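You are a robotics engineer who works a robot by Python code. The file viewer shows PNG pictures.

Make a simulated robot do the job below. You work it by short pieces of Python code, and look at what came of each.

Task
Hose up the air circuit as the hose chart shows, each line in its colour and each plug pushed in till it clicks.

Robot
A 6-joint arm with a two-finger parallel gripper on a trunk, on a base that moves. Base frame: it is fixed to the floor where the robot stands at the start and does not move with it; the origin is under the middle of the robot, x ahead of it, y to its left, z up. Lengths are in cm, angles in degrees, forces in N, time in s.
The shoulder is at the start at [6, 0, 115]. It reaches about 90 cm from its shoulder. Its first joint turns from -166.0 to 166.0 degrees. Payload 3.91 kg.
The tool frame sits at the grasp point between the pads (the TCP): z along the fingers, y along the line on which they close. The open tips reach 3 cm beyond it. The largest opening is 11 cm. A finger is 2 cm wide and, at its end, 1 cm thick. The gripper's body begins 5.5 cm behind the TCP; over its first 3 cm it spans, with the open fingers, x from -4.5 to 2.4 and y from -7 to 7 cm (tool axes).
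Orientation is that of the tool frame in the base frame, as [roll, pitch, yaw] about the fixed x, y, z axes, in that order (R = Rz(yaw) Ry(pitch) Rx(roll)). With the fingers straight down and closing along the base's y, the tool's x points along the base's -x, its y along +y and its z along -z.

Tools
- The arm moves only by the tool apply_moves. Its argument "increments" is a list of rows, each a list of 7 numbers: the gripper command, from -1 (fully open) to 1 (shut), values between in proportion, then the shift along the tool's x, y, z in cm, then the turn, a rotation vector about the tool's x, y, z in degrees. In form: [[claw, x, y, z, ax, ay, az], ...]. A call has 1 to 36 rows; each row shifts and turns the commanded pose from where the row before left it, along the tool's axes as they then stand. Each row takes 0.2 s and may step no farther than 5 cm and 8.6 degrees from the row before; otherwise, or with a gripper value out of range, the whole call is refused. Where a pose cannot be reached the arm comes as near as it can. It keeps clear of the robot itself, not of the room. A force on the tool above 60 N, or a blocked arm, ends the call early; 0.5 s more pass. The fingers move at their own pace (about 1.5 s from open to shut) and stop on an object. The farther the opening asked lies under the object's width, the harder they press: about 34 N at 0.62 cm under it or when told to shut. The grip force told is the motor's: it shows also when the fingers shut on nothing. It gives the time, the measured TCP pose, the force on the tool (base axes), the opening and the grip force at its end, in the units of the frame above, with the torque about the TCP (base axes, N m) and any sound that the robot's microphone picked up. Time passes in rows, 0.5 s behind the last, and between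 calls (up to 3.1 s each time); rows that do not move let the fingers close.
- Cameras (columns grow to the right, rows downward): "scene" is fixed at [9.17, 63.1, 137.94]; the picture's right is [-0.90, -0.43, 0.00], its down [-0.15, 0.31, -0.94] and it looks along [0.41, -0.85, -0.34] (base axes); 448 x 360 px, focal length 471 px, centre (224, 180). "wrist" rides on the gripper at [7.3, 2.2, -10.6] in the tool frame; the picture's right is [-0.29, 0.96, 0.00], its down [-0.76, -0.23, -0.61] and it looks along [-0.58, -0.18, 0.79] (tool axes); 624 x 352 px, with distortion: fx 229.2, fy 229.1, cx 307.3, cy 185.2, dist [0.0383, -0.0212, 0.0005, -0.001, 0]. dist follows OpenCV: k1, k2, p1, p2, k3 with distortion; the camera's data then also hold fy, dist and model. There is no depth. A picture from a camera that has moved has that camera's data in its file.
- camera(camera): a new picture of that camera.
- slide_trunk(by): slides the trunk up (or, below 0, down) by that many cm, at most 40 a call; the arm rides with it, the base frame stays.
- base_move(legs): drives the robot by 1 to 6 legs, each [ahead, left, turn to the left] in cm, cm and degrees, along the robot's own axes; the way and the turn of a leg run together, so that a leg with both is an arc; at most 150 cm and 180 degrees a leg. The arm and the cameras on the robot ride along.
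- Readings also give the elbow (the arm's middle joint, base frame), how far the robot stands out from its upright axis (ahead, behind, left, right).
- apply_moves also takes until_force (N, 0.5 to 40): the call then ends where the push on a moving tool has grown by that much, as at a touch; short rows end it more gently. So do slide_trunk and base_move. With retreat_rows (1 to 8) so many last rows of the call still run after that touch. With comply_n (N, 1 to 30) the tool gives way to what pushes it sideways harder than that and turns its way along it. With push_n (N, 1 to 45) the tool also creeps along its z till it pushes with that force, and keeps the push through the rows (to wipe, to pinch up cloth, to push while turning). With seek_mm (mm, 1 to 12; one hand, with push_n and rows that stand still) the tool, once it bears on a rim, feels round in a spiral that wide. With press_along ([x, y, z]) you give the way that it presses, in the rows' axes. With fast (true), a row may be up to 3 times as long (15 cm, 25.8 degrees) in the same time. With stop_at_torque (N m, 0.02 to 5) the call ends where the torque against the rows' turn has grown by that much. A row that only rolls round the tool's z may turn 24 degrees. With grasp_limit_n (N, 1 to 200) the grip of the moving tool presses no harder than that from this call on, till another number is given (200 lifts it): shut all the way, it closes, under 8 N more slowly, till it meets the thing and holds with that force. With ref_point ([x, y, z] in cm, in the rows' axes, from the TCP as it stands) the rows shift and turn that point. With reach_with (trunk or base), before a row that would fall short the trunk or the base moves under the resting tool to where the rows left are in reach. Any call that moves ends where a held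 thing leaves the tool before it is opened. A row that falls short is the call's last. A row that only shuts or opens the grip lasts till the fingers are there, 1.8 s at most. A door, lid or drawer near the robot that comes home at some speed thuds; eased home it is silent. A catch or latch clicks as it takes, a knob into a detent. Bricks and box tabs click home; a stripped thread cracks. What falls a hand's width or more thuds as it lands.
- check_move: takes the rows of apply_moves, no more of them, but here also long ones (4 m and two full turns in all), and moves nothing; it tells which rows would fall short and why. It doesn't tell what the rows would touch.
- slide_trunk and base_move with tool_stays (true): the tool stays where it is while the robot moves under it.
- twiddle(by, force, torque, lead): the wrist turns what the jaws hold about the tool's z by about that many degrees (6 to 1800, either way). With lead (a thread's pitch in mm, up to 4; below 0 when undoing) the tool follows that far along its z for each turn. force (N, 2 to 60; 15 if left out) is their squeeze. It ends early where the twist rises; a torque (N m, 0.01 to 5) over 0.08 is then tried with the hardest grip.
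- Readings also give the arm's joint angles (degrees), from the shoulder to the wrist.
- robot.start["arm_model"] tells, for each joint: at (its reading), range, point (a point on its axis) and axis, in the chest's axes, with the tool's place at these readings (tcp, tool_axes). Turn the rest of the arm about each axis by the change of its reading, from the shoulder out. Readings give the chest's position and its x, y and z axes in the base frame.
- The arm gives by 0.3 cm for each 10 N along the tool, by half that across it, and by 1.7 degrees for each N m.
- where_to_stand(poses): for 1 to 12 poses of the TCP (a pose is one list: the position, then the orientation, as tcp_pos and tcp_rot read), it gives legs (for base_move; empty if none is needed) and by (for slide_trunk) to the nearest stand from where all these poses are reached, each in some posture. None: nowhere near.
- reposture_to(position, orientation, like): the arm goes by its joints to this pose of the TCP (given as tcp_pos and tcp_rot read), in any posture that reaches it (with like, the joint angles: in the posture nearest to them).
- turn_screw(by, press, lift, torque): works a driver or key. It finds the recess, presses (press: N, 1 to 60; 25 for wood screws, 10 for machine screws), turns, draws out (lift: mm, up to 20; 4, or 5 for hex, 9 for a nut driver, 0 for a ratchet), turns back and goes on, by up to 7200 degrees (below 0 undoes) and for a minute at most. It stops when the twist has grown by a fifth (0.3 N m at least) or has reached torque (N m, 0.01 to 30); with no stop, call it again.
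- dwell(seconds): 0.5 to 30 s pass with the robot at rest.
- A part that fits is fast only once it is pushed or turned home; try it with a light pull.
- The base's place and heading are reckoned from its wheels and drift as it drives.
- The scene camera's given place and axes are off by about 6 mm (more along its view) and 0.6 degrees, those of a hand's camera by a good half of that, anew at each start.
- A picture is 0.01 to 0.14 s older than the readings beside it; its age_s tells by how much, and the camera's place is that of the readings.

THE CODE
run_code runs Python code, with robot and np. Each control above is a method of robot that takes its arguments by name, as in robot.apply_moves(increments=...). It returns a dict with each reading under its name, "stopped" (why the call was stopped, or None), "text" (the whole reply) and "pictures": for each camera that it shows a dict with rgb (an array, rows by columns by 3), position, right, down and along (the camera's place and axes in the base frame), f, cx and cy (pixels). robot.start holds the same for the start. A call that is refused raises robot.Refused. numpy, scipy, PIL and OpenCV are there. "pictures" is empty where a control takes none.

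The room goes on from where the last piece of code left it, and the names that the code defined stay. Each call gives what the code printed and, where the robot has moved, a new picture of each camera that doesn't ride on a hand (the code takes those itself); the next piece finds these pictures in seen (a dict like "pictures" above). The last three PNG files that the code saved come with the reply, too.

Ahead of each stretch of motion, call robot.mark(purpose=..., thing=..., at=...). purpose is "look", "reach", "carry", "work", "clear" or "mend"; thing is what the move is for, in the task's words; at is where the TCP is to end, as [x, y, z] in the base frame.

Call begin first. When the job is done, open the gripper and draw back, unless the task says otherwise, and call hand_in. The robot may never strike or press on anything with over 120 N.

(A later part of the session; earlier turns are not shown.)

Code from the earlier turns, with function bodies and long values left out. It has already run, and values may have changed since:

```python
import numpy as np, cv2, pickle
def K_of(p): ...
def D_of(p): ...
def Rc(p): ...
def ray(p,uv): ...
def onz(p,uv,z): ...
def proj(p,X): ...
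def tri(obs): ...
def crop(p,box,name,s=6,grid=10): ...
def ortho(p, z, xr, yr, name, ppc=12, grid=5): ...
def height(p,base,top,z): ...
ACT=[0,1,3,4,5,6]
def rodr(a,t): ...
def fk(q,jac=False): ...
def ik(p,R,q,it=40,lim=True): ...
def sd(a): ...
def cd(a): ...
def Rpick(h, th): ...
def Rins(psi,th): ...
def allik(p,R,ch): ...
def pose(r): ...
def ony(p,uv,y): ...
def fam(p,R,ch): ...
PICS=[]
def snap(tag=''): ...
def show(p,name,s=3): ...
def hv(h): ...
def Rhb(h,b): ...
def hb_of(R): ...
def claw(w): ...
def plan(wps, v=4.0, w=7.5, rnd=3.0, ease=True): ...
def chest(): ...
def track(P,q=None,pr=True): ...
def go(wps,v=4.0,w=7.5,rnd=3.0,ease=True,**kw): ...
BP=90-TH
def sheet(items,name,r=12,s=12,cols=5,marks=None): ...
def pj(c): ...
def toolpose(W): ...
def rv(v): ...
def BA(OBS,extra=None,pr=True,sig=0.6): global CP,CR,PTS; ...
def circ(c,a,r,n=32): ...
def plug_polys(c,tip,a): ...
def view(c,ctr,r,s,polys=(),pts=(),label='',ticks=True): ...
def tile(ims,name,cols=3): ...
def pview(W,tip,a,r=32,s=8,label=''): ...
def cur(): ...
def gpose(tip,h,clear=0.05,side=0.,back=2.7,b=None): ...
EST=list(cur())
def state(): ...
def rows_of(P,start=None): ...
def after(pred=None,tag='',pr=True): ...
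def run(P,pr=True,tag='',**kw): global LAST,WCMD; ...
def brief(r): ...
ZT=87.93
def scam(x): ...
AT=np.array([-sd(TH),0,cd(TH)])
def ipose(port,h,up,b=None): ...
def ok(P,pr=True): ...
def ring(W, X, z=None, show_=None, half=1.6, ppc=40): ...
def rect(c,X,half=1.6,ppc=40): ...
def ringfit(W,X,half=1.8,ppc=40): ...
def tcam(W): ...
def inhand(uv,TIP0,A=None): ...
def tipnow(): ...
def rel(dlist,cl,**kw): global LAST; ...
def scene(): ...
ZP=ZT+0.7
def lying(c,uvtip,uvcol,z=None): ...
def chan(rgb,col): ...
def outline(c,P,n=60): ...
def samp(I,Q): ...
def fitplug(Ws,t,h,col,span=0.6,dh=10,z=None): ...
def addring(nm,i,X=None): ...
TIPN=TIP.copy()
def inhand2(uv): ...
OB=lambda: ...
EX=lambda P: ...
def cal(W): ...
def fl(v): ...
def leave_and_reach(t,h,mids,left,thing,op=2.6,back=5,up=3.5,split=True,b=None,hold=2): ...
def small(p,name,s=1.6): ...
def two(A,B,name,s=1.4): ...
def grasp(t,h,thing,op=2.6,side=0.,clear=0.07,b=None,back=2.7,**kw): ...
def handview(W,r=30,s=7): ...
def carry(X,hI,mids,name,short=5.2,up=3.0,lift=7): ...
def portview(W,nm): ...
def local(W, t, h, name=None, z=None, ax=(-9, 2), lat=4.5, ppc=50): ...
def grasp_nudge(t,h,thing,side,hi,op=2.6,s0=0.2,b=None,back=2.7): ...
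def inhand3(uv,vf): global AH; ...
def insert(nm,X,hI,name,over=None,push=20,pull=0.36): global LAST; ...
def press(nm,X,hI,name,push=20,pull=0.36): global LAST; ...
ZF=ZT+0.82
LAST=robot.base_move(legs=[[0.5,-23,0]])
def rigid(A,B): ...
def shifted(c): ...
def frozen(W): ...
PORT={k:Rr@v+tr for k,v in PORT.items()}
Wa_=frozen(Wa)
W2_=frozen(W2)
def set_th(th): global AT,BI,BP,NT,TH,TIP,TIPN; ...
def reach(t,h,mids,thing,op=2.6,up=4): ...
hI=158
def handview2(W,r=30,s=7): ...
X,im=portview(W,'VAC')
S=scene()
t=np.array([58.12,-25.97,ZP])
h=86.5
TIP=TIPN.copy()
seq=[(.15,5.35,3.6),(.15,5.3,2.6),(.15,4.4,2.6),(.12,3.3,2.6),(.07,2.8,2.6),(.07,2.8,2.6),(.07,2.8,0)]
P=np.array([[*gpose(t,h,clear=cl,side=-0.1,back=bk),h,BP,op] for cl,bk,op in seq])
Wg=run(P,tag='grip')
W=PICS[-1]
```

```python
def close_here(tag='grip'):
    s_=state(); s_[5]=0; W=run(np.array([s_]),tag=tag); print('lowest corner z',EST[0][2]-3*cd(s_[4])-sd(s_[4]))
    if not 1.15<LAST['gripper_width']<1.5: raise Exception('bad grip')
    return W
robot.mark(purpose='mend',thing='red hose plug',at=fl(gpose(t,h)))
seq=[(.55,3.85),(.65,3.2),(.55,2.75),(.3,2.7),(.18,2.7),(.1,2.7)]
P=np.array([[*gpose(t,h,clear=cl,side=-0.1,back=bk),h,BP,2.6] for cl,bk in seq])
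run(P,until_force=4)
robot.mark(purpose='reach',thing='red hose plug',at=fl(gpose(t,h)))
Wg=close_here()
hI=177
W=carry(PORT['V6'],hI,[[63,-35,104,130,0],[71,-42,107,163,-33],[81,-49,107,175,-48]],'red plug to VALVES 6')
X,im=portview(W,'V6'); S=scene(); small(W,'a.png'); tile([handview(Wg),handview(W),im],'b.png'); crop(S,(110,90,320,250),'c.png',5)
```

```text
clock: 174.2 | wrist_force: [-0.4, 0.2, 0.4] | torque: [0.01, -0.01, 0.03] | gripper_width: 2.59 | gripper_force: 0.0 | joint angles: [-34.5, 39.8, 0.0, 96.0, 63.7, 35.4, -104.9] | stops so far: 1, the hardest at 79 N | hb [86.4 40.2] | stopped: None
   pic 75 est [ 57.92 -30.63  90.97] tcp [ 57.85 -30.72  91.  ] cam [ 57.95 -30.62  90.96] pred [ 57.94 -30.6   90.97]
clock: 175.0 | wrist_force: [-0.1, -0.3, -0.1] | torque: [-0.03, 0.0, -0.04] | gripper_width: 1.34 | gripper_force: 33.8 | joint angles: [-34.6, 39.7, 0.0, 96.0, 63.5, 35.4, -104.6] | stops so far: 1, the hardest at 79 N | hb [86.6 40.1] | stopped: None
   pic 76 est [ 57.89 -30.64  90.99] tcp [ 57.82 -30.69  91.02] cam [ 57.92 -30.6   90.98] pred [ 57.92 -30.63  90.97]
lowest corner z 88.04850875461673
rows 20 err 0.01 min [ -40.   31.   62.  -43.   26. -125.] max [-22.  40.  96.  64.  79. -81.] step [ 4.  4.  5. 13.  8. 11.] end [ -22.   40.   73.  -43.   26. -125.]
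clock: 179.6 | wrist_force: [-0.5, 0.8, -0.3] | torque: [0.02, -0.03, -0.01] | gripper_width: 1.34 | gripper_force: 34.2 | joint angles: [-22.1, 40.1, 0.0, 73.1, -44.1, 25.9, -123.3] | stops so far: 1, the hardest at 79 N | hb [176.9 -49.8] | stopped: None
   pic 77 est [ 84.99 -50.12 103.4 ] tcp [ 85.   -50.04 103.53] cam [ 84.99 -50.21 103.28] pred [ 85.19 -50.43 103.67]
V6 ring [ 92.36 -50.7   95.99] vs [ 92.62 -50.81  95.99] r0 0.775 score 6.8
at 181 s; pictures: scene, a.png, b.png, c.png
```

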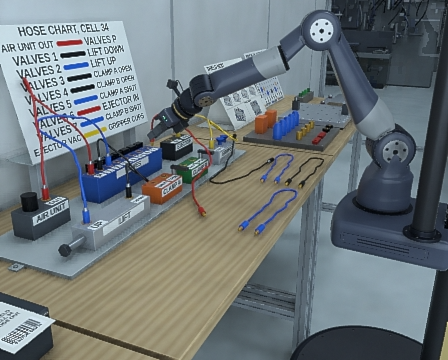

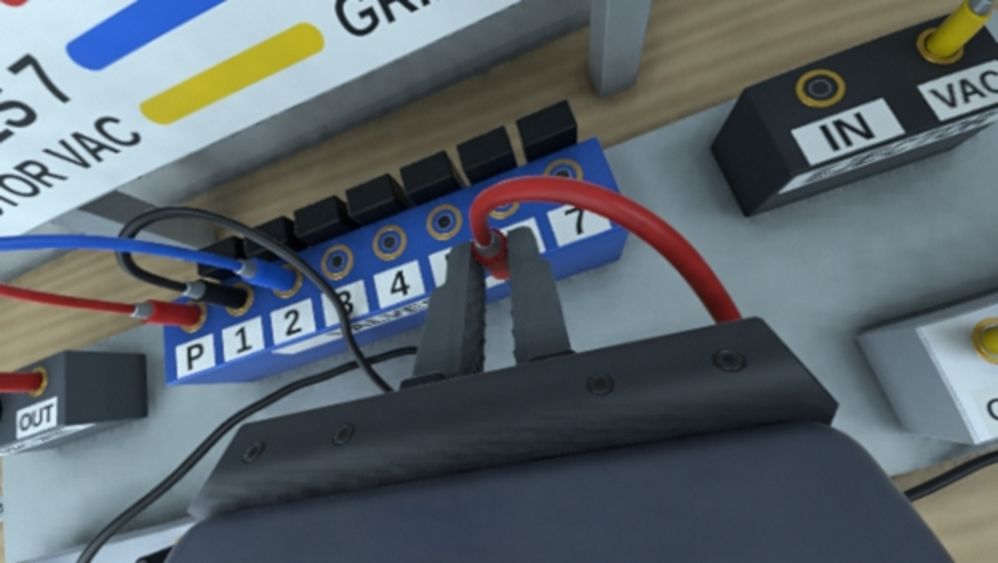

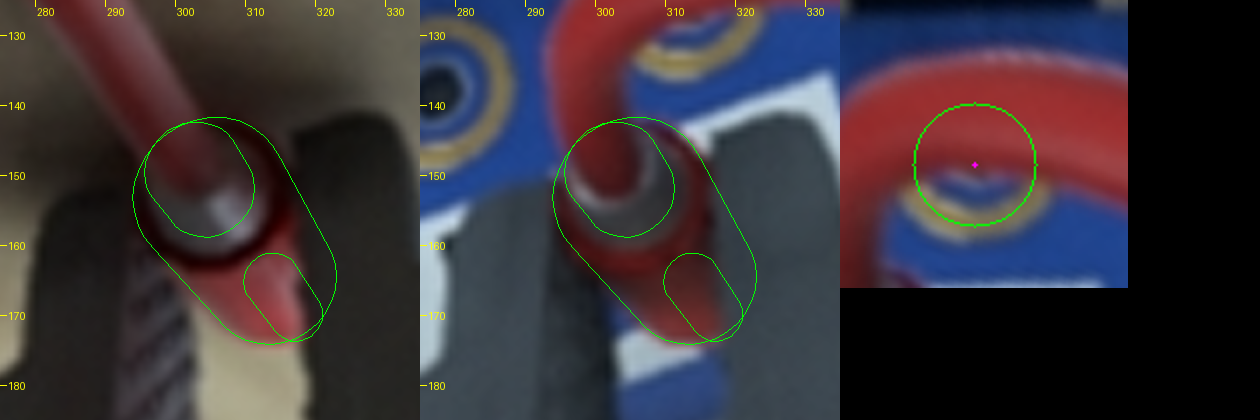

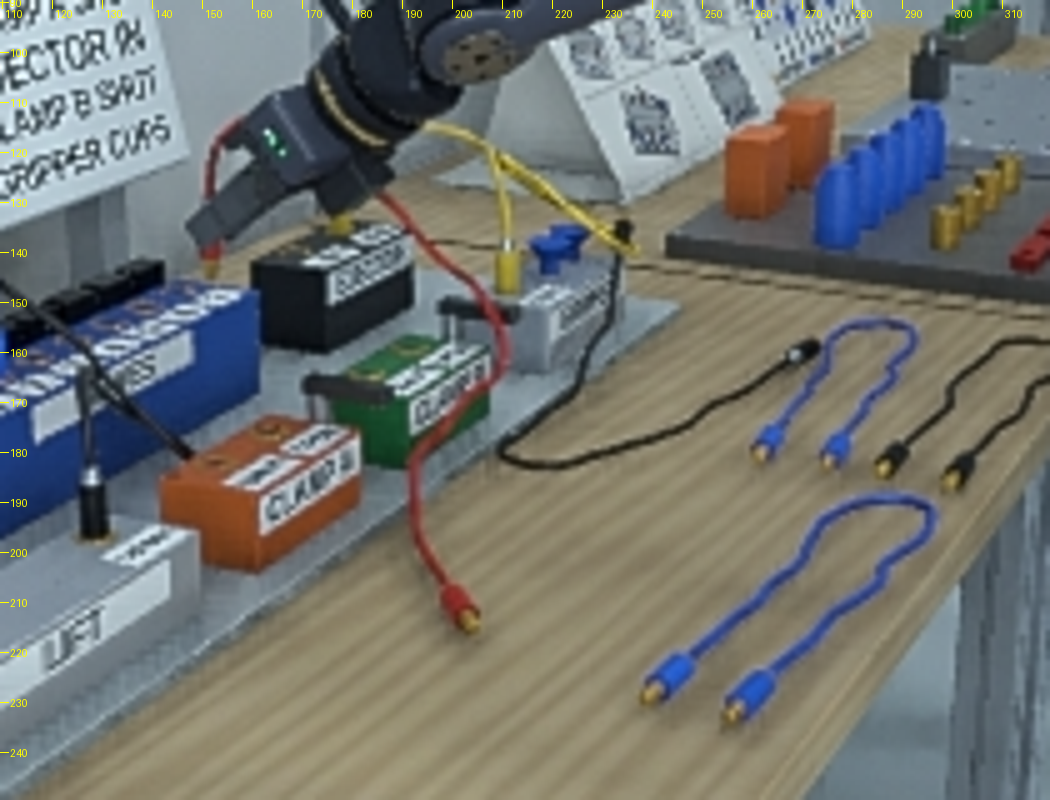

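```python
W2b=snap('again'); print(W['position'],W2b['position'])
def valve_from(W,nm,refs):
    D=[]
    for r in refs:
        Q,u,r0,s_,im=ringfit(W,PORT[r]); print(r,Q-PORT[r],round(r0,3),round(s_,1)); D.append(Q-PORT[r])
    return PORT[nm]+np.mean(D,0)
X=valve_from(W,'V6',['V4','V5']); print(X)
TIP=inhand3((304.8,152.5),174.3)
EST[0]=0.5*(EST[0]+W['pred'][0])
W=insert('V6',X,hI,'red plug, VALVES 6')
S=scene(); crop(S,(150,130,260,240),'c.png',7)
```

```text
[ 81.42 -52.21 115.72] [ 81.52 -52.15 115.92]
V4 [0.01 0.01 0.  ] 0.975 12.9
V5 [0.01 0.06 0.  ] 0.975 12.6
[ 92.63 -50.77  95.99]
inhand axial,perp,y,tilt [-0.   -0.   -0.   -0.45]
over [ 0.09 -0.06  0.48] F [-0.1, 0.7, 0.2]
6.6 s ['wrist_force: [-3.1, -0.9, 2.8]', 'gripper_width: 1.34', 'the tool went since the first touch: [-0.39, 0.24, -1.45]', 'heard: snap', 'stopped in row 10: it sank and bears again, or is held from two sides; the commanded pose is now the measured one'] [176.8 -52.7] tip [-0.05  0.08 -1.28]
PULL [-1.33, -2.56, -3.38] tip [-0.04 -0.05 -1.22] []
at 190 s; pictures: scene, c.png
```

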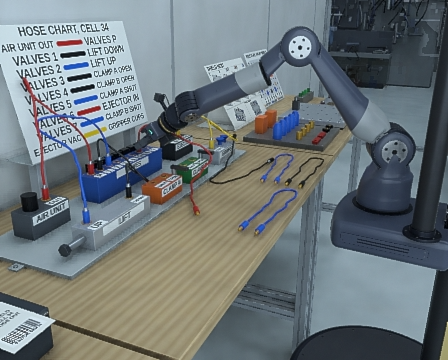

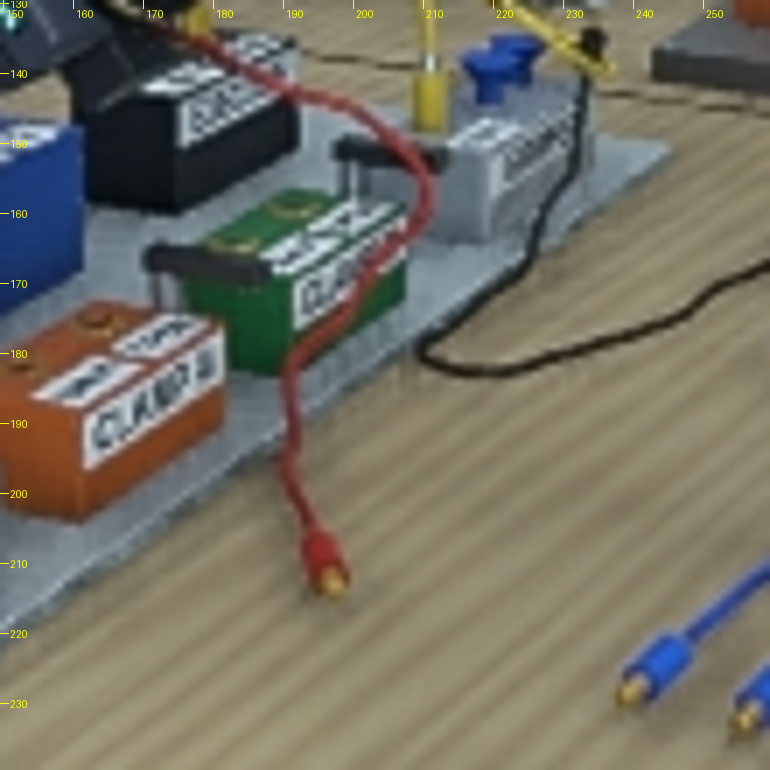

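```python
t,h,L=lying(S,(197,213.3),(194.2,205.3)); print(t,h,L)
set_th(60)
Wa,Wb=leave_and_reach(t,h,[[73,-44,108,152,-18]],'red plug in VALVES 6','other plug of red hose',up=4.5)
t3,h3,sc_=fitplug([Wb],t,h,'red',span=.9,dh=8,z=ZT+0.78); print(t3,h3,sc_)
two(Wa,Wb,'a.png'); tile([pview(Wb,t3,hv(h3),r=30,s=7)],'c.png')
```

```text
[ 62.29 -31.45  88.63] 126.7720917911532 5.22312474699637
rows 17 err 0.01 min [ -31.   37.   56.  -51.   22. -125.] max [ -20.   50.   71.   30.   82. -111.] step [ 2.  5.  3.  8. 10.  3.] end [ -26.   49.   64.   30.   76. -112.]
clock: 194.6 | wrist_force: [0.0, 0.6, -0.4] | torque: [0.0, -0.03, 0.01] | gripper_width: 2.53 | gripper_force: 0.0 | joint angles: [-25.8, 48.6, 0.0, 64.4, 30.0, 76.0, -112.5] | stops so far: 1, the hardest at 79 N | hb [126.9  29.7] | stopped: None
   pic 83 est [ 65.76 -36.13  95.62] tcp [ 65.8  -36.25  95.62] cam [ 65.85 -36.24  95.7 ] pred [ 65.7  -36.02  95.58]
[ 61.68 -31.43  88.71] 127.02239039765125 0.6187492945678968
at 195 s; pictures: scene, a.png, c.png
```

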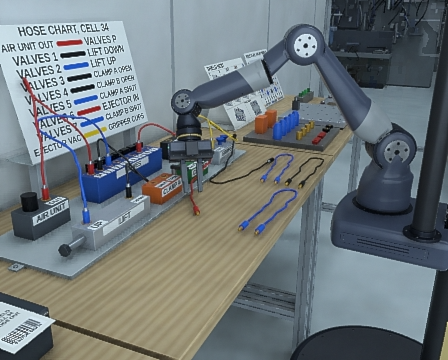

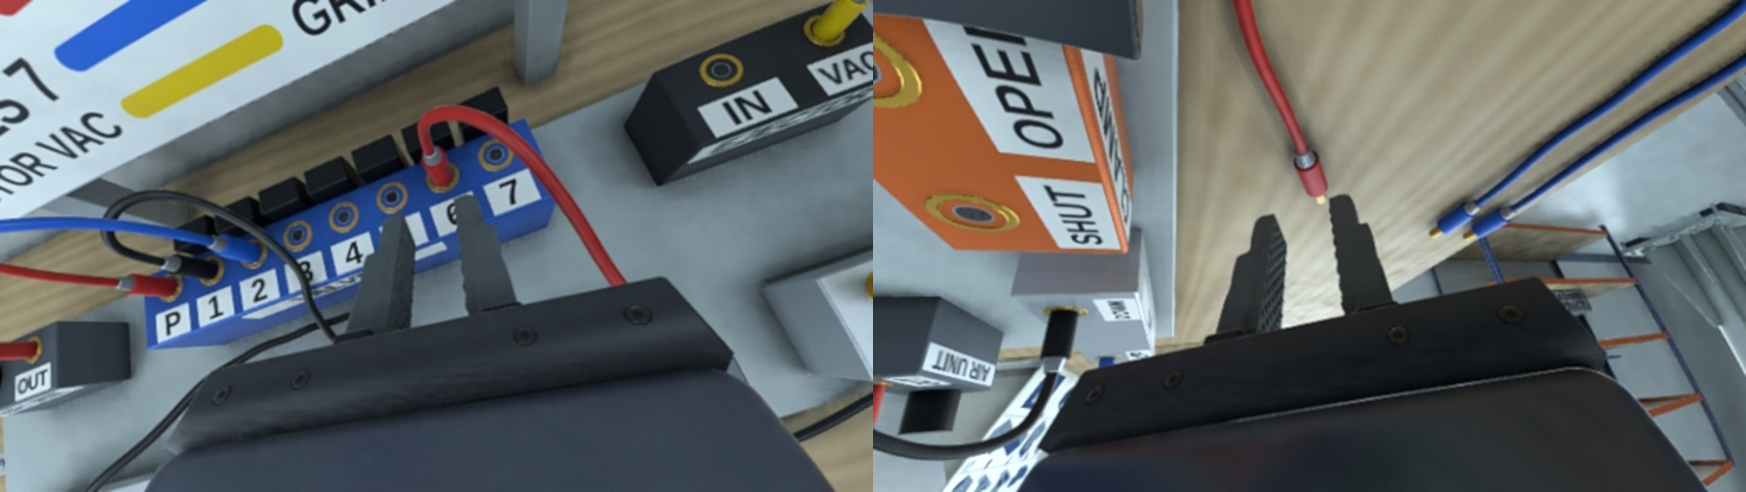

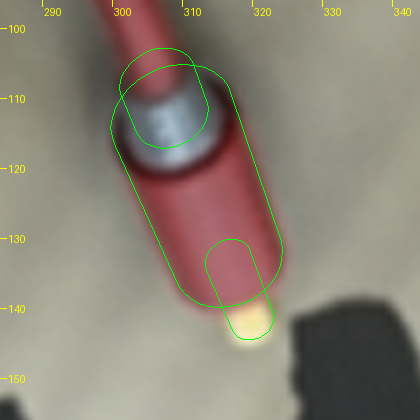

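```python
def grasp(t,h,thing,op=2.6,side=0.,clear=0.1,back=2.7,top=2.6):
    G=gpose(t,h,clear=clear,side=side,back=back); robot.mark(purpose='reach',thing=thing,at=fl(G))
    P=np.array([[*gpose(t,h,clear=cl,side=side,back=back+bk),h,BP,op] for cl,bk in [(top,.3),(1.3,0),(.6,0),(.35,0),(.2,0),(clear,0)]])
    run(P,until_force=5,pr=False); print('F',LAST['wrist_force'],LAST['stopped'])
    low=EST[0][2]-3*cd(BP)-sd(BP)
    if low>ZT+0.32: raise Exception('stopped high %.2f'%low)
    return close_here()
Wg=grasp(t3,h3,'other plug of red hose')
hI=158
W=carry(PORT['IN'],hI,[[66,-46,108,143,-15],[75,-60,113,155,-48],[81,-64.5,109,158,-59]],'red plug to EJECTOR IN',short=5.8)
X,im=portview(W,'IN'); S=scene(); small(W,'a.png'); tile([handview(Wg),handview(W),im],'b.png'); crop(S,(110,70,320,230),'c.png',5)
```

```text
F [-0.2, -0.3, 0.0] None
clock: 197.9 | wrist_force: [-0.4, 0.9, 2.1] | torque: [0.08, 0.05, 0.0] | gripper_width: 1.31 | gripper_force: 33.6 | joint angles: [-27.9, 51.3, 0.0, 68.0, 31.7, 70.0, -114.7] | stops so far: 1, the hardest at 79 N | hb [127.1  30.1] | stopped: None
   pic 85 est [ 64.14 -34.65  91.25] tcp [ 64.14 -34.66  91.27] cam [ 64.12 -34.55  91.31] pred [ 64.16 -34.7   91.22]
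lowest corner z 88.15567570374454
rows 17 err 0.01 min [ -32.   21.   64.  -86.   27. -115.] max [-11.  51.  86.  32.  79. -78.] step [ 4.  5.  3. 11.  9. 10.] end [-11.  40.  82. -86.  27. -78.]
clock: 201.9 | wrist_force: [0.1, 0.4, -0.6] | torque: [0.04, 0.01, 0.03] | gripper_width: 1.31 | gripper_force: 34.1 | joint angles: [-11.0, 39.7, 0.0, 82.2, -85.8, 26.6, -77.7] | stops so far: 1, the hardest at 79 N | hb [158.3 -59.9] | stopped: None
   pic 86 est [ 85.42 -65.91 102.2 ] tcp [ 85.22 -65.78 102.3 ] cam [ 85.43 -65.97 102.31] pred [ 85.51 -65.95 102.09]
IN ring [ 93.33 -69.2   94.85] vs [ 93.11 -69.01  94.85] r0 0.950 score 11.3
at 202 s; pictures: scene, a.png, b.png, c.png
```

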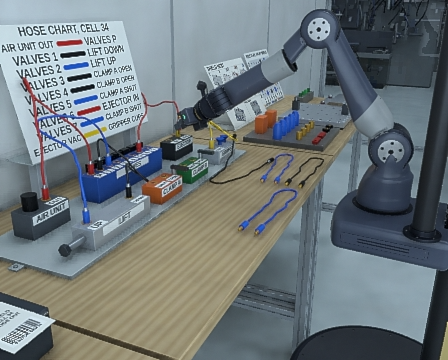

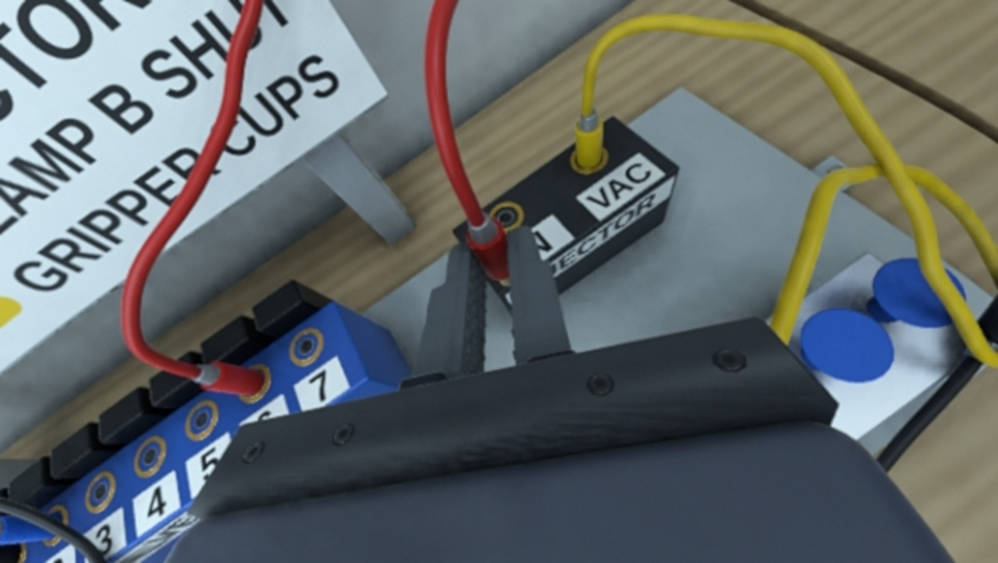

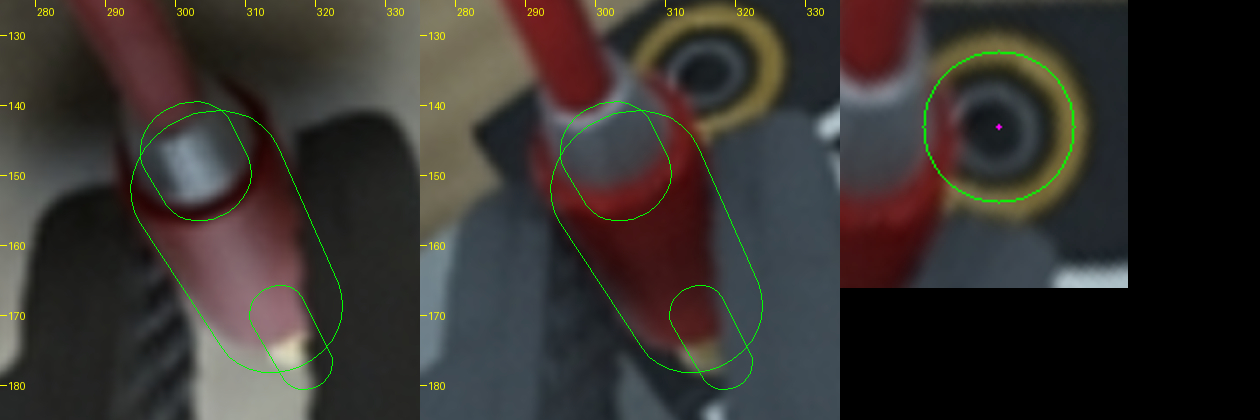

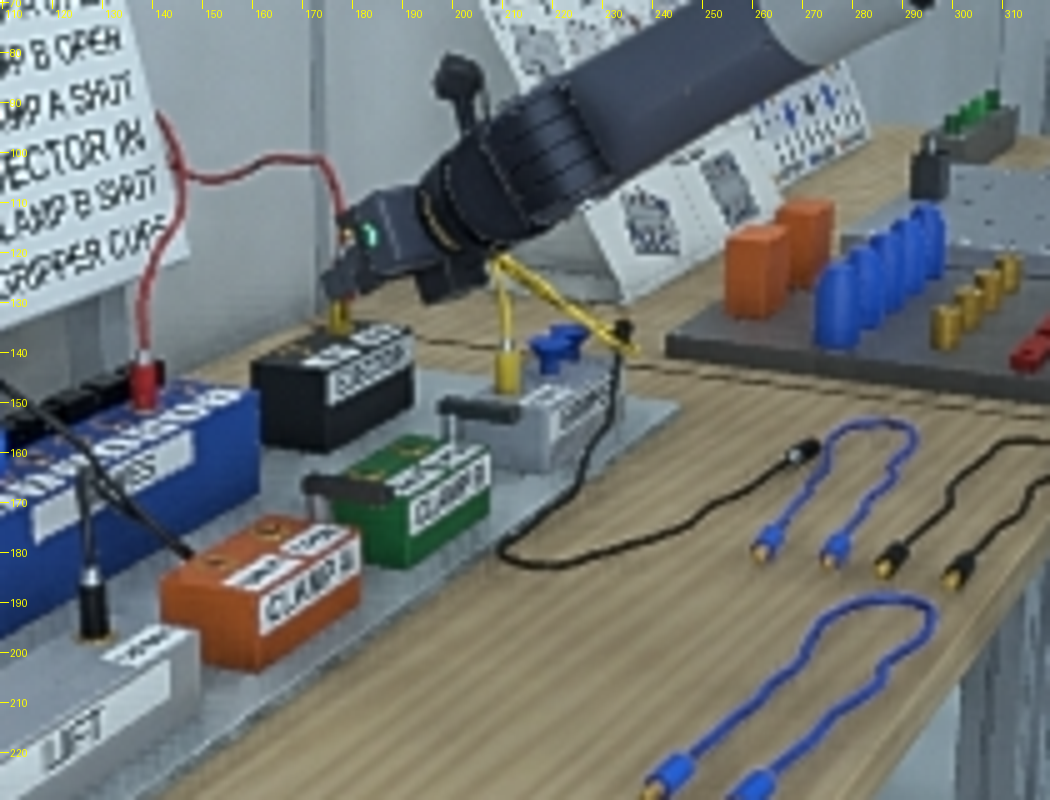

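```python
TIP=inhand3((302,145.2),174.7); print(TIP,AH,'corner behind tip',(TIP-np.array([-1,0,3]))@AH)
tile([handview2(W,r=28,s=12),handview2(Wg,r=28,s=12)],'b.png')
```

```text
inhand axial,perp,y,tilt [-0.55 -0.05  0.01 -0.18]
[-1.97 -0.    3.98] [-0.86  0.    0.5 ] corner behind tip 1.3270224644008484
at 202 s; pictures: b.png
```

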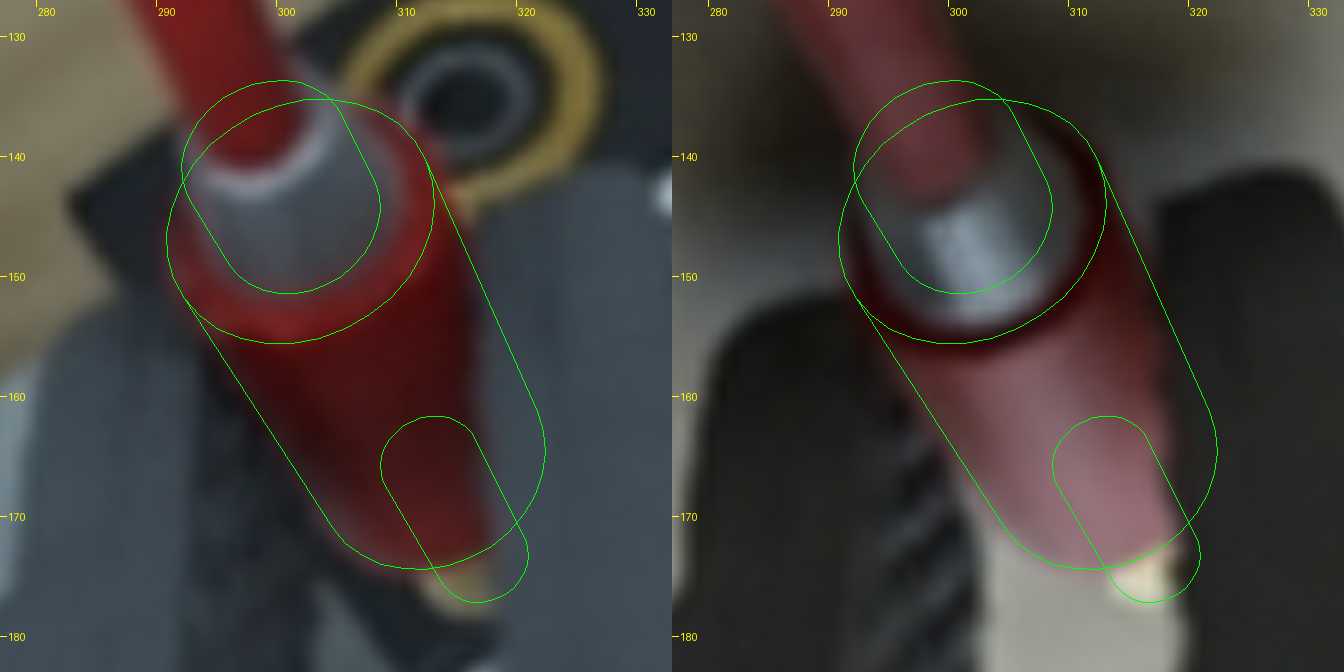

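```python
X=onz(cal(W),(315.3,135.3),94.85); print(X)
X=0.7*X+0.3*PORT['IN']
W=insert('IN',X,hI,'red plug, EJECTOR IN')
tile([handview2(W,r=35,s=7)],'b.png')
```

```text
[ 93.34 -69.11  94.85]
over [ 0.06 -0.04  0.41] F [0.0, -0.5, -0.2]
6.8 s ['wrist_force: [-3.3, 0.8, 2.8]', 'gripper_width: 1.31', 'the tool went since the first touch: [-0.33, 0.29, -1.53]', 'heard: snap', 'stopped in row 10: it sank and bears again, or is held from two sides; the commanded pose is now the measured one'] [157.4 -63.7] tip [-0.12  0.12 -1.05]
PULL [-2.47, 0.55, -6.14] tip [-0.17  0.09 -1.07] []
at 212 s; pictures: scene, b.png
```

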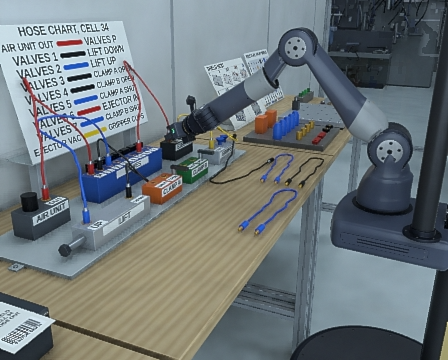

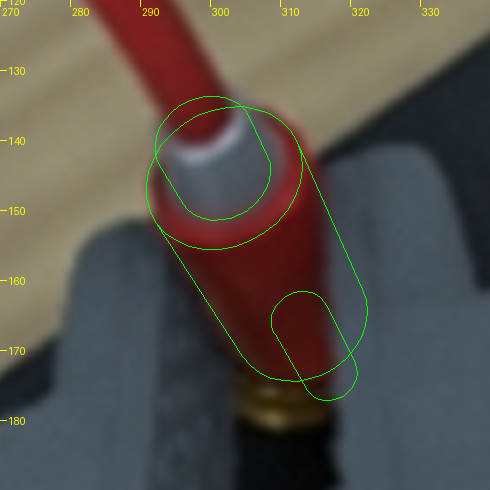

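```python
set_th(50)
t,h,sc_=fitplug([Wa_,W2_],np.array([56.1,-61.5,ZP]),99,'blue',span=.4,dh=3); print(t,h,sc_)
S=scene(); print(lying(S,(261.7,180.5),(265.3,174.3)))
tb,hb=t,h
Wa,Wb=leave_and_reach(t,h,[[73,-62,109,148,-30],[61,-66,103,115,15]],'red plug in EJECTOR IN','blue hose plug',up=4)
t3,h3,sc_=fitplug([Wb],tb,hb,'blue',span=.4,dh=4,z=ZF); print(t3,h3,sc_)
two(Wa,Wb,'a.png'); tile([pview(Wb,t3,hv(h3),r=30,s=7)],'c.png')
```

```text
[ 56.09 -61.6   88.63] 97.64694156349479 1.655362214997524
(array([ 56.5 , -61.29,  88.63]), np.float64(100.3422270205457), np.float64(5.878128504739308))
rows 21 err 0.01 min [ -15.   23.   73.  -99.   26. -137.] max [ 19.  51. 100.  36.  77. -66.] step [ 4.  6.  5. 21.  8. 18.] end [  19.   32.  100.   36.   73. -137.]
clock: 217.5 | wrist_force: [0.8, 0.4, 0.0] | torque: [-0.03, 0.05, 0.0] | gripper_width: 2.59 | gripper_force: 0.1 | joint angles: [18.8, 31.9, 0.0, 100.7, 36.6, 72.3, -137.8] | stops so far: 1, the hardest at 79 N | hb [97.6 39.8] | stopped: None
   pic 91 est [ 56.9  -67.73  94.85] tcp [ 56.9  -67.79  94.82] cam [ 56.87 -67.77  94.74] pred [ 56.91 -67.67  94.92]
[ 56.08 -61.25  88.75] 99.04650942848214 0.6727983853422557
at 218 s; pictures: scene, a.png, c.png
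```

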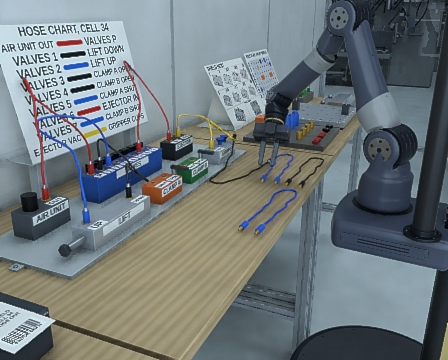

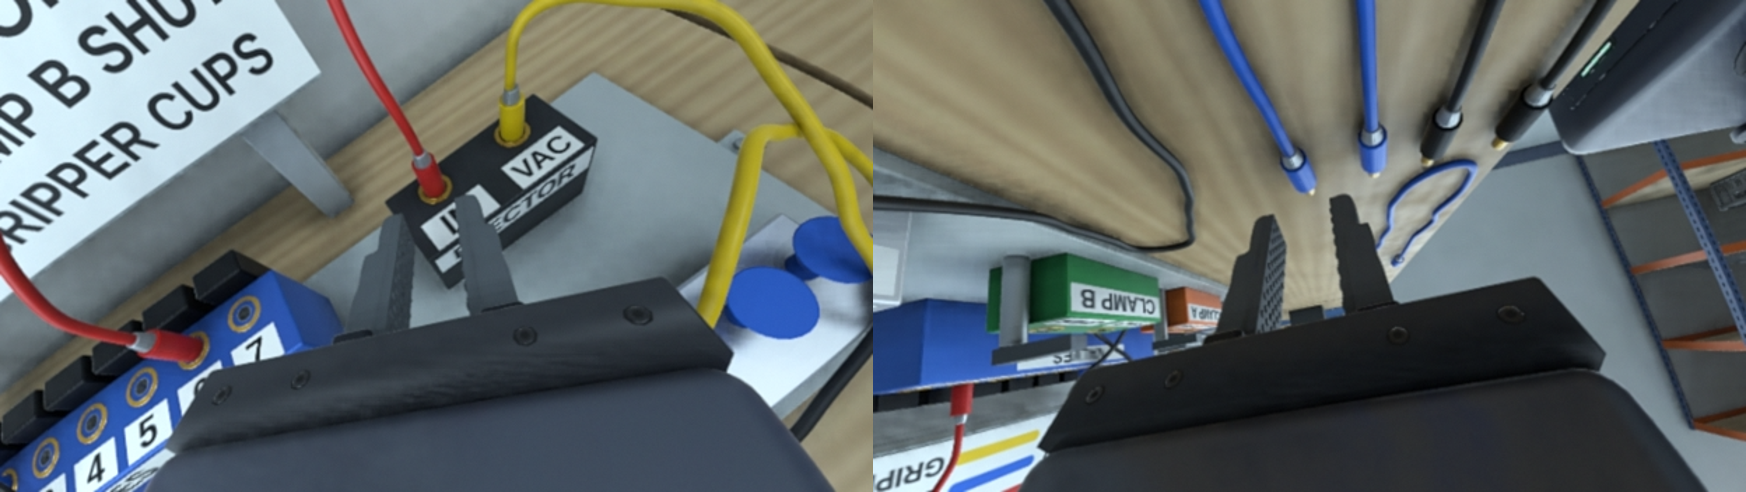

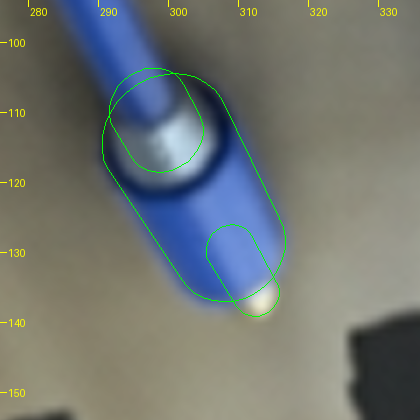

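```python
Wg=grasp(np.array([56.09,-61.5,ZP]),98.3,'blue hose plug')
hI=175
W=carry(PORT['BSHUT'],hI,[[60,-62,103,138,-3]],'blue plug to CLAMP B SHUT')
X,im=portview(W,'BSHUT'); S=scene(); small(W,'a.png'); tile([handview(Wg),handview(W),im],'b.png'); crop(S,(130,90,340,250),'c.png',5)
```

```text
F [-0.3, -0.1, -0.8] None
clock: 220.6 | wrist_force: [0.7, 1.2, 2.2] | torque: [0.1, -0.03, -0.05] | gripper_width: 1.34 | gripper_force: 33.6 | joint angles: [16.4, 36.7, 0.0, 102.4, 39.0, 66.9, -140.4] | stops so far: 1, the hardest at 79 N | hb [98.1 40.1] | stopped: None
   pic 93 est [ 56.8  -66.01  90.96] tcp [ 56.82 -66.05  90.95] cam [ 56.84 -65.97  90.99] pred [ 56.77 -66.02  90.95]
lowest corner z 88.01376511330905
rows 18 err 0.01 min [ -29.   18.   94.  -75.   25. -140.] max [ 16.  37. 103.  39.  75. -85.] step [ 4.  5.  3. 15.  6. 11.] end [-29.  25. 103. -75.  25. -85.]
clock: 225.3 | wrist_force: [-0.5, 0.0, -0.4] | torque: [0.06, -0.05, 0.03] | gripper_width: 1.34 | gripper_force: 33.9 | joint angles: [-28.9, 24.5, 0.0, 103.1, -74.4, 24.8, -85.3] | stops so far: 1, the hardest at 79 N | hb [175.3 -49.9] | stopped: None
   pic 94 est [ 70.28 -51.23 101.22] tcp [ 70.29 -51.26 101.12] cam [ 70.22 -51.13 101.33] pred [ 70.31 -51.27 101.22]
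BSHUT ring [ 77.73 -51.87  93.55] vs [ 77.72 -51.91  93.55] r0 0.975 score 14.4
at 225 s; pictures: scene, a.png, b.png, c.png
```

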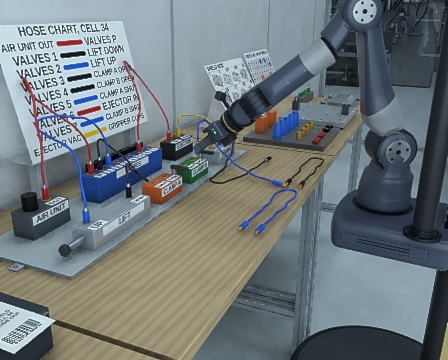

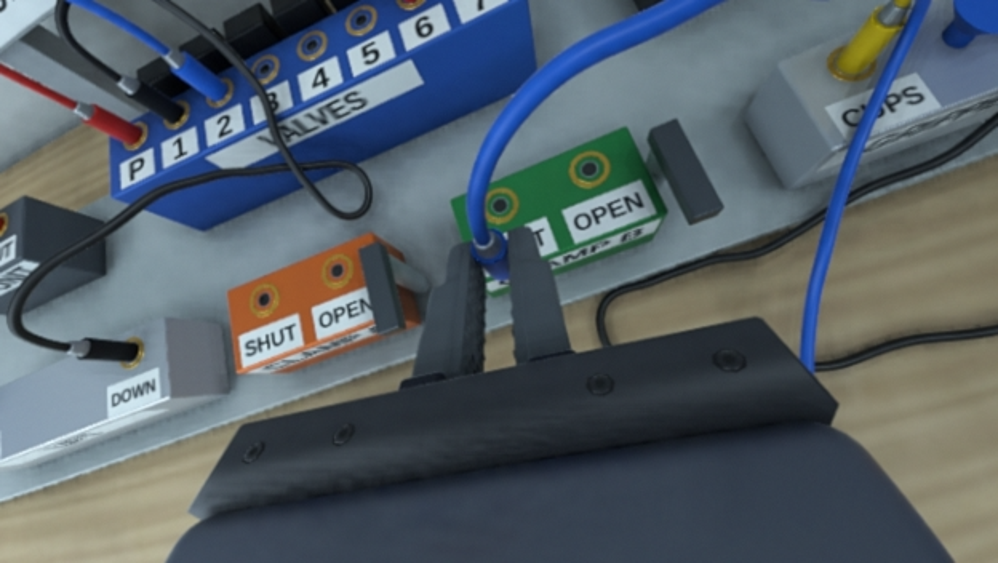

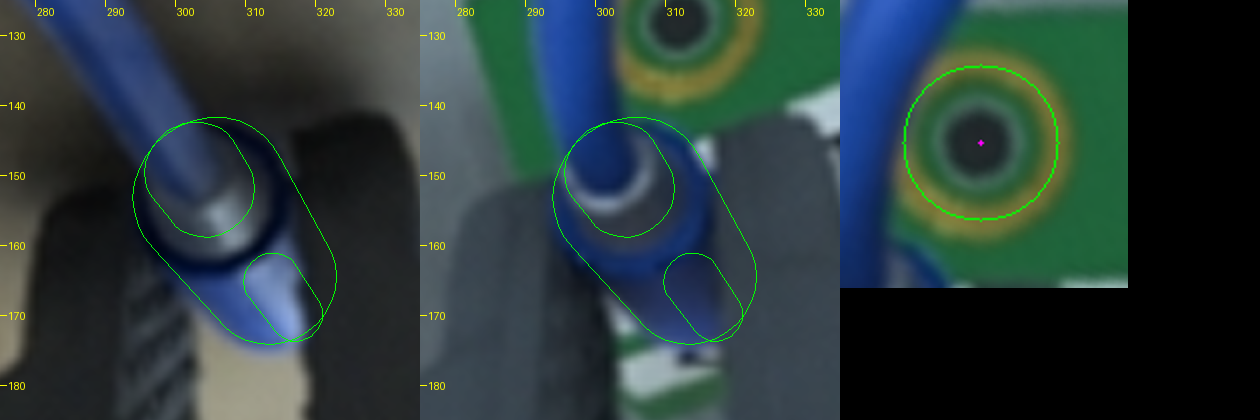

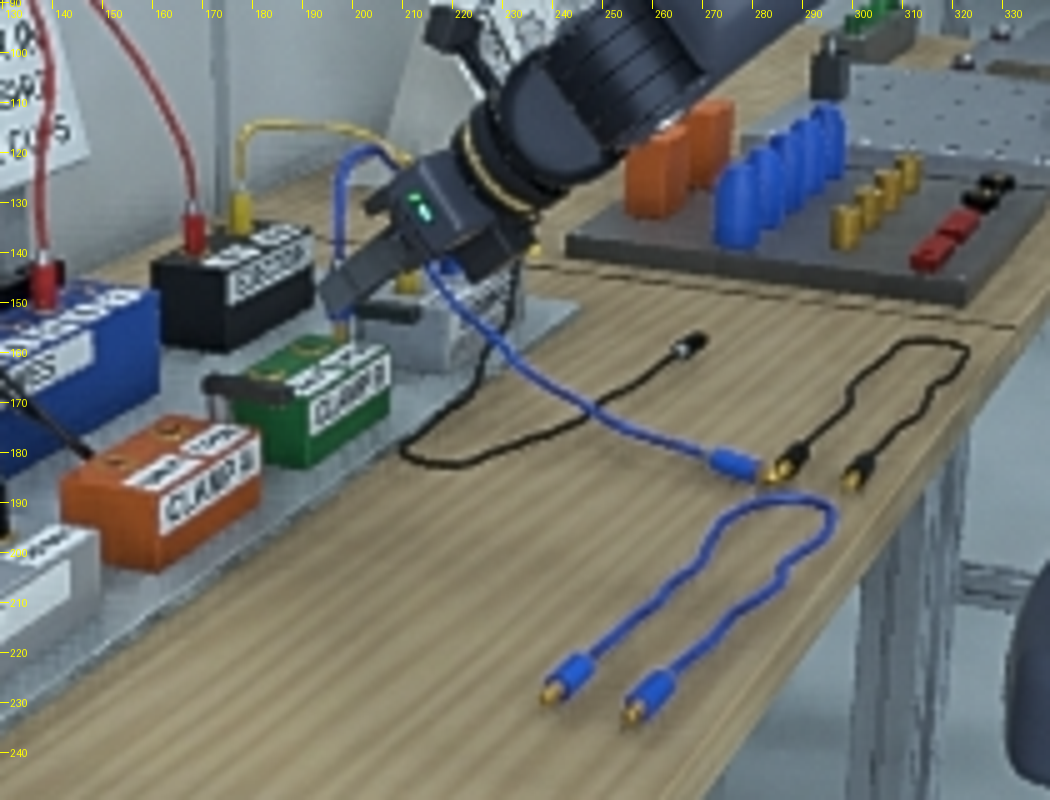

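```python
TIP=inhand3((305.2,153.2),175.2)
X=X+[-0.04,0.03,0]
for nm in ('BOPEN','AOPEN','ASHUT'): print(nm,ringfit(W,PORT[nm])[0]-PORT[nm])
W=insert('BSHUT',X,hI,'blue plug, CLAMP B SHUT')
S=scene(); crop(S,(200,130,320,210),'c.png',8)
```

```text
inhand axial,perp,y,tilt [ 0.1   0.02 -0.    0.22]
BOPEN [0.09 0.01 0.  ]
AOPEN [0.11 0.11 0.  ]
ASHUT [0.21 0.06 0.  ]
over [ 0.01 -0.02  0.44] F [0.1, -0.1, 0.4]
4.9 s ['wrist_force: [-2.3, 0.0, 1.9]', 'gripper_width: 1.34', 'the tool went since the first touch: [-0.16, 0.03, -0.74]', 'heard: snap', 'stopped in row 10: it sank and bears again, or is held from two sides; the commanded pose is now the measured one'] [174.9 -52.5] tip [-0.1  -0.02 -1.42]
PULL [-2.01, 0.12, -6.73] tip [-0.03 -0.05 -1.33] []
at 232 s; pictures: scene, c.png
```

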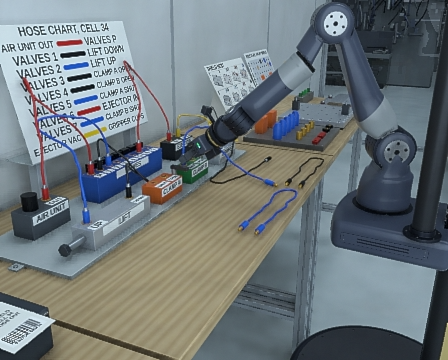

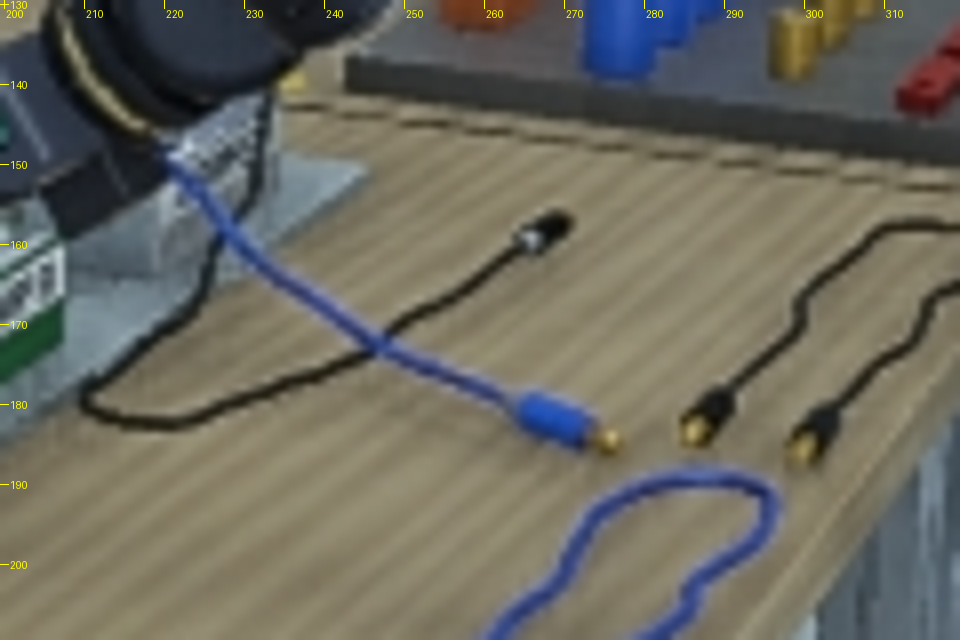

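```python
t,h,L=lying(S,(276,184.5),(263,180)); print(t,h,L)
t,h,sc_=fitplug([S],t,h,'blue',span=.4,dh=5); print(t,h,sc_)
c,Cr=chest()
for th in (50,55,60,65):
    set_th(th)
    for up in (0,4):
        G=gpose(t,h)+[0,0,up]
        print(th,up,[np.round(q[ACT]).astype(int).tolist() for q in allik(Cr.T@(G-c)+c,Cr.T@Rhb(h,BP),c) if q[5]>0])
```

```text
[ 51.48 -59.96  88.63] 158.34857259812202 5.193643953790754
[ 51.87 -59.34  88.63] 144.55620631426657 0.9572992821171578
50 0 [[2, 43, 91, 20, 83, -157]]
50 4 [[2, 38, 90, 20, 88, -155]]
55 0 [[1, 40, 93, 19, 78, -156]]
55 4 [[1, 35, 92, 18, 83, -154]]
60 0 [[-1, 37, 96, 17, 73, -154]]
60 4 [[-1, 32, 95, 17, 79, -153]]
65 0 [[-2, 34, 99, 15, 68, -153]]
65 4 [[-2, 30, 97, 15, 74, -151]]
at 232 s; pictures: none, as the robot has not moved
```

```python
set_th(52); h=150.
Wa,Wb=leave_and_reach(t,h,[[63,-57,103,160,-8]],'blue plug in CLAMP B SHUT','other plug of blue hose',up=4.5)
t3,h3,sc_=fitplug([Wb],t,h,'blue',span=.9,dh=8,z=ZF); print(t3,h3,sc_)
two(Wa,Wb,'a.png'); tile([pview(Wb,t3,hv(h3),r=30,s=7),pview(scene(),t3,hv(h3),r=30,s=7)],'c.png')
```

```text
rows 17 err 0.01 min [ -28.   20.   86.  -93.   22. -157.] max [  0.  39. 102.  17.  90. -68.] step [ 3.  6.  2. 21.  7. 20.] end [   0.   39.   86.   17.   90. -157.]
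clock: 236.9 | wrist_force: [-1.2, -0.1, -0.3] | torque: [0.03, -0.02, -0.01] | gripper_width: 2.54 | gripper_force: 0.2 | joint angles: [0.5, 38.6, 0.0, 85.9, 16.7, 89.8, -157.8] | stops so far: 1, the hardest at 79 N | hb [150.2  37.7] | stopped: None
   pic 99 est [ 57.1  -62.39  95.54] tcp [ 57.15 -62.38  95.59] cam [ 57.04 -62.47  95.66] pred [ 57.11 -62.36  95.46]
[ 50.52 -60.43  88.75] 168.0279999290869 0.6528979562370084
at 237 s; pictures: scene, a.png, c.png
```

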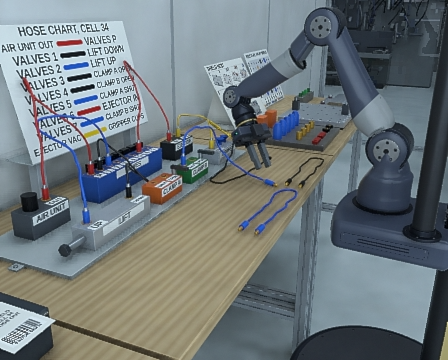

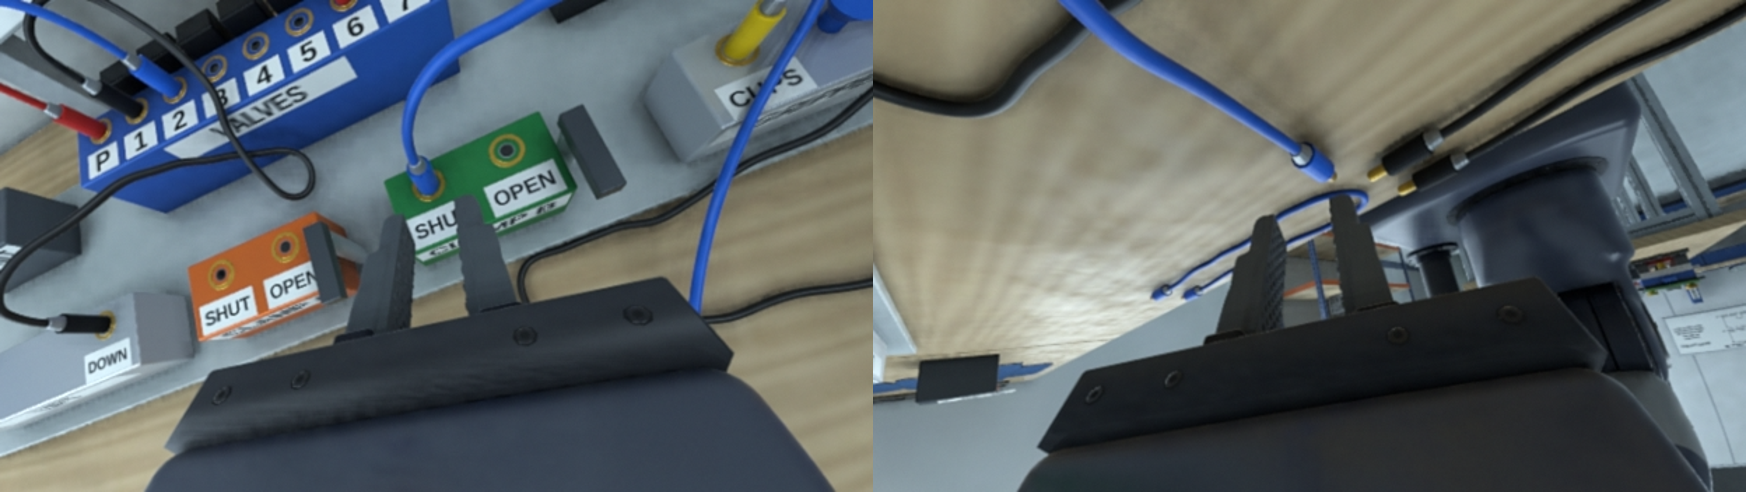

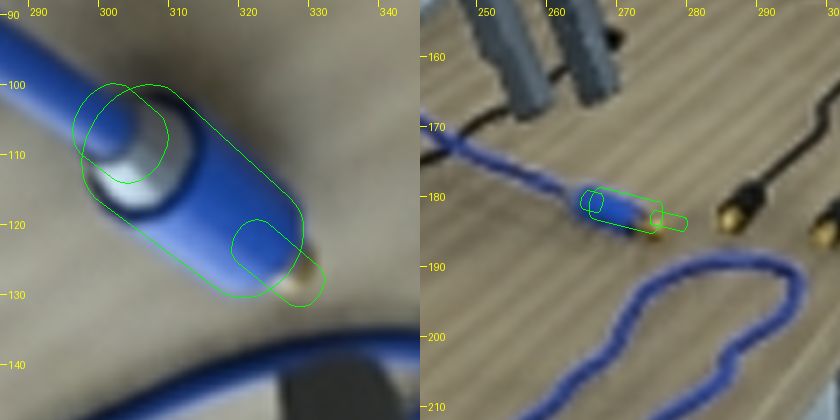

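```python
S=scene(); c=cal(Wb)
# scene offset from a known plug nearby
tk,hk,sc_=fitplug([W2_,PICS[91],Wb],np.array([48.5,-62,ZP]),92,'black',span=.5,dh=3); print(tk,hk,sc_,proj(S,tk))
tile([view(S,(276,183),20,14,plug_polys(S,tk,hv(hk))),view(c,(314,115),20,14)],'c.png')
for du in (0.5,1.2):
    A=tri([(c,(327.5,126)),(S,(276.3+du,184.5))]); B=tri([(c,(305.5,109.7)),(S,(264.8+du,180.3))]); d=A[0]-B[0]; print(A,B,np.linalg.norm(d),np.degrees(np.arctan2(d[1],d[0])),np.degrees(np.arcsin(d[2]/np.linalg.norm(d))))
cc,Cr=chest()
for hh in (160,164,168):
    G=gpose(t3,hh); print(hh,ik(Cr.T@(G-cc),Cr.T@Rhb(hh,BP),LAST['joint angles'],lim=False))
```

```text
[ 48.74 -61.66  88.61] 89.20148926541252 0.9631972663043695 [286.76 184.21]
(array([ 51.24, -60.54,  88.62]), [array([-2.3, -1.2]), array([ 0.7, -0.5])]) (array([ 55.18, -61.45,  88.98]), [array([-3. , -1.4]), array([ 0.7, -0.4])]) 4.06573376122074 167.0872979237382 -5.047714481666815
(array([ 51.08, -60.52,  88.61]), [array([-1.5, -0.8]), array([ 0.4, -0.3])]) (array([ 55.04, -61.43,  88.96]), [array([-1.9, -0.8]), array([ 0.5, -0.2])]) 4.081120750097197 166.97111953798895 -5.01212202451231
160 (array([  -2.63,   42.31,    0.  ,   90.19,   12.75,   83.75, -164.68]), np.float64(0.001260598009947752))
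164 (array([  -4.06,   42.74,    0.  ,   89.34,   11.2 ,   84.56, -166.46]), np.float64(0.0020061858046052003))
168 (array([  -5.5 ,   43.12,    0.  ,   88.58,    9.65,   85.27, -168.28]), np.float64(0.003697023267981608))
at 237 s; pictures: c.png
```

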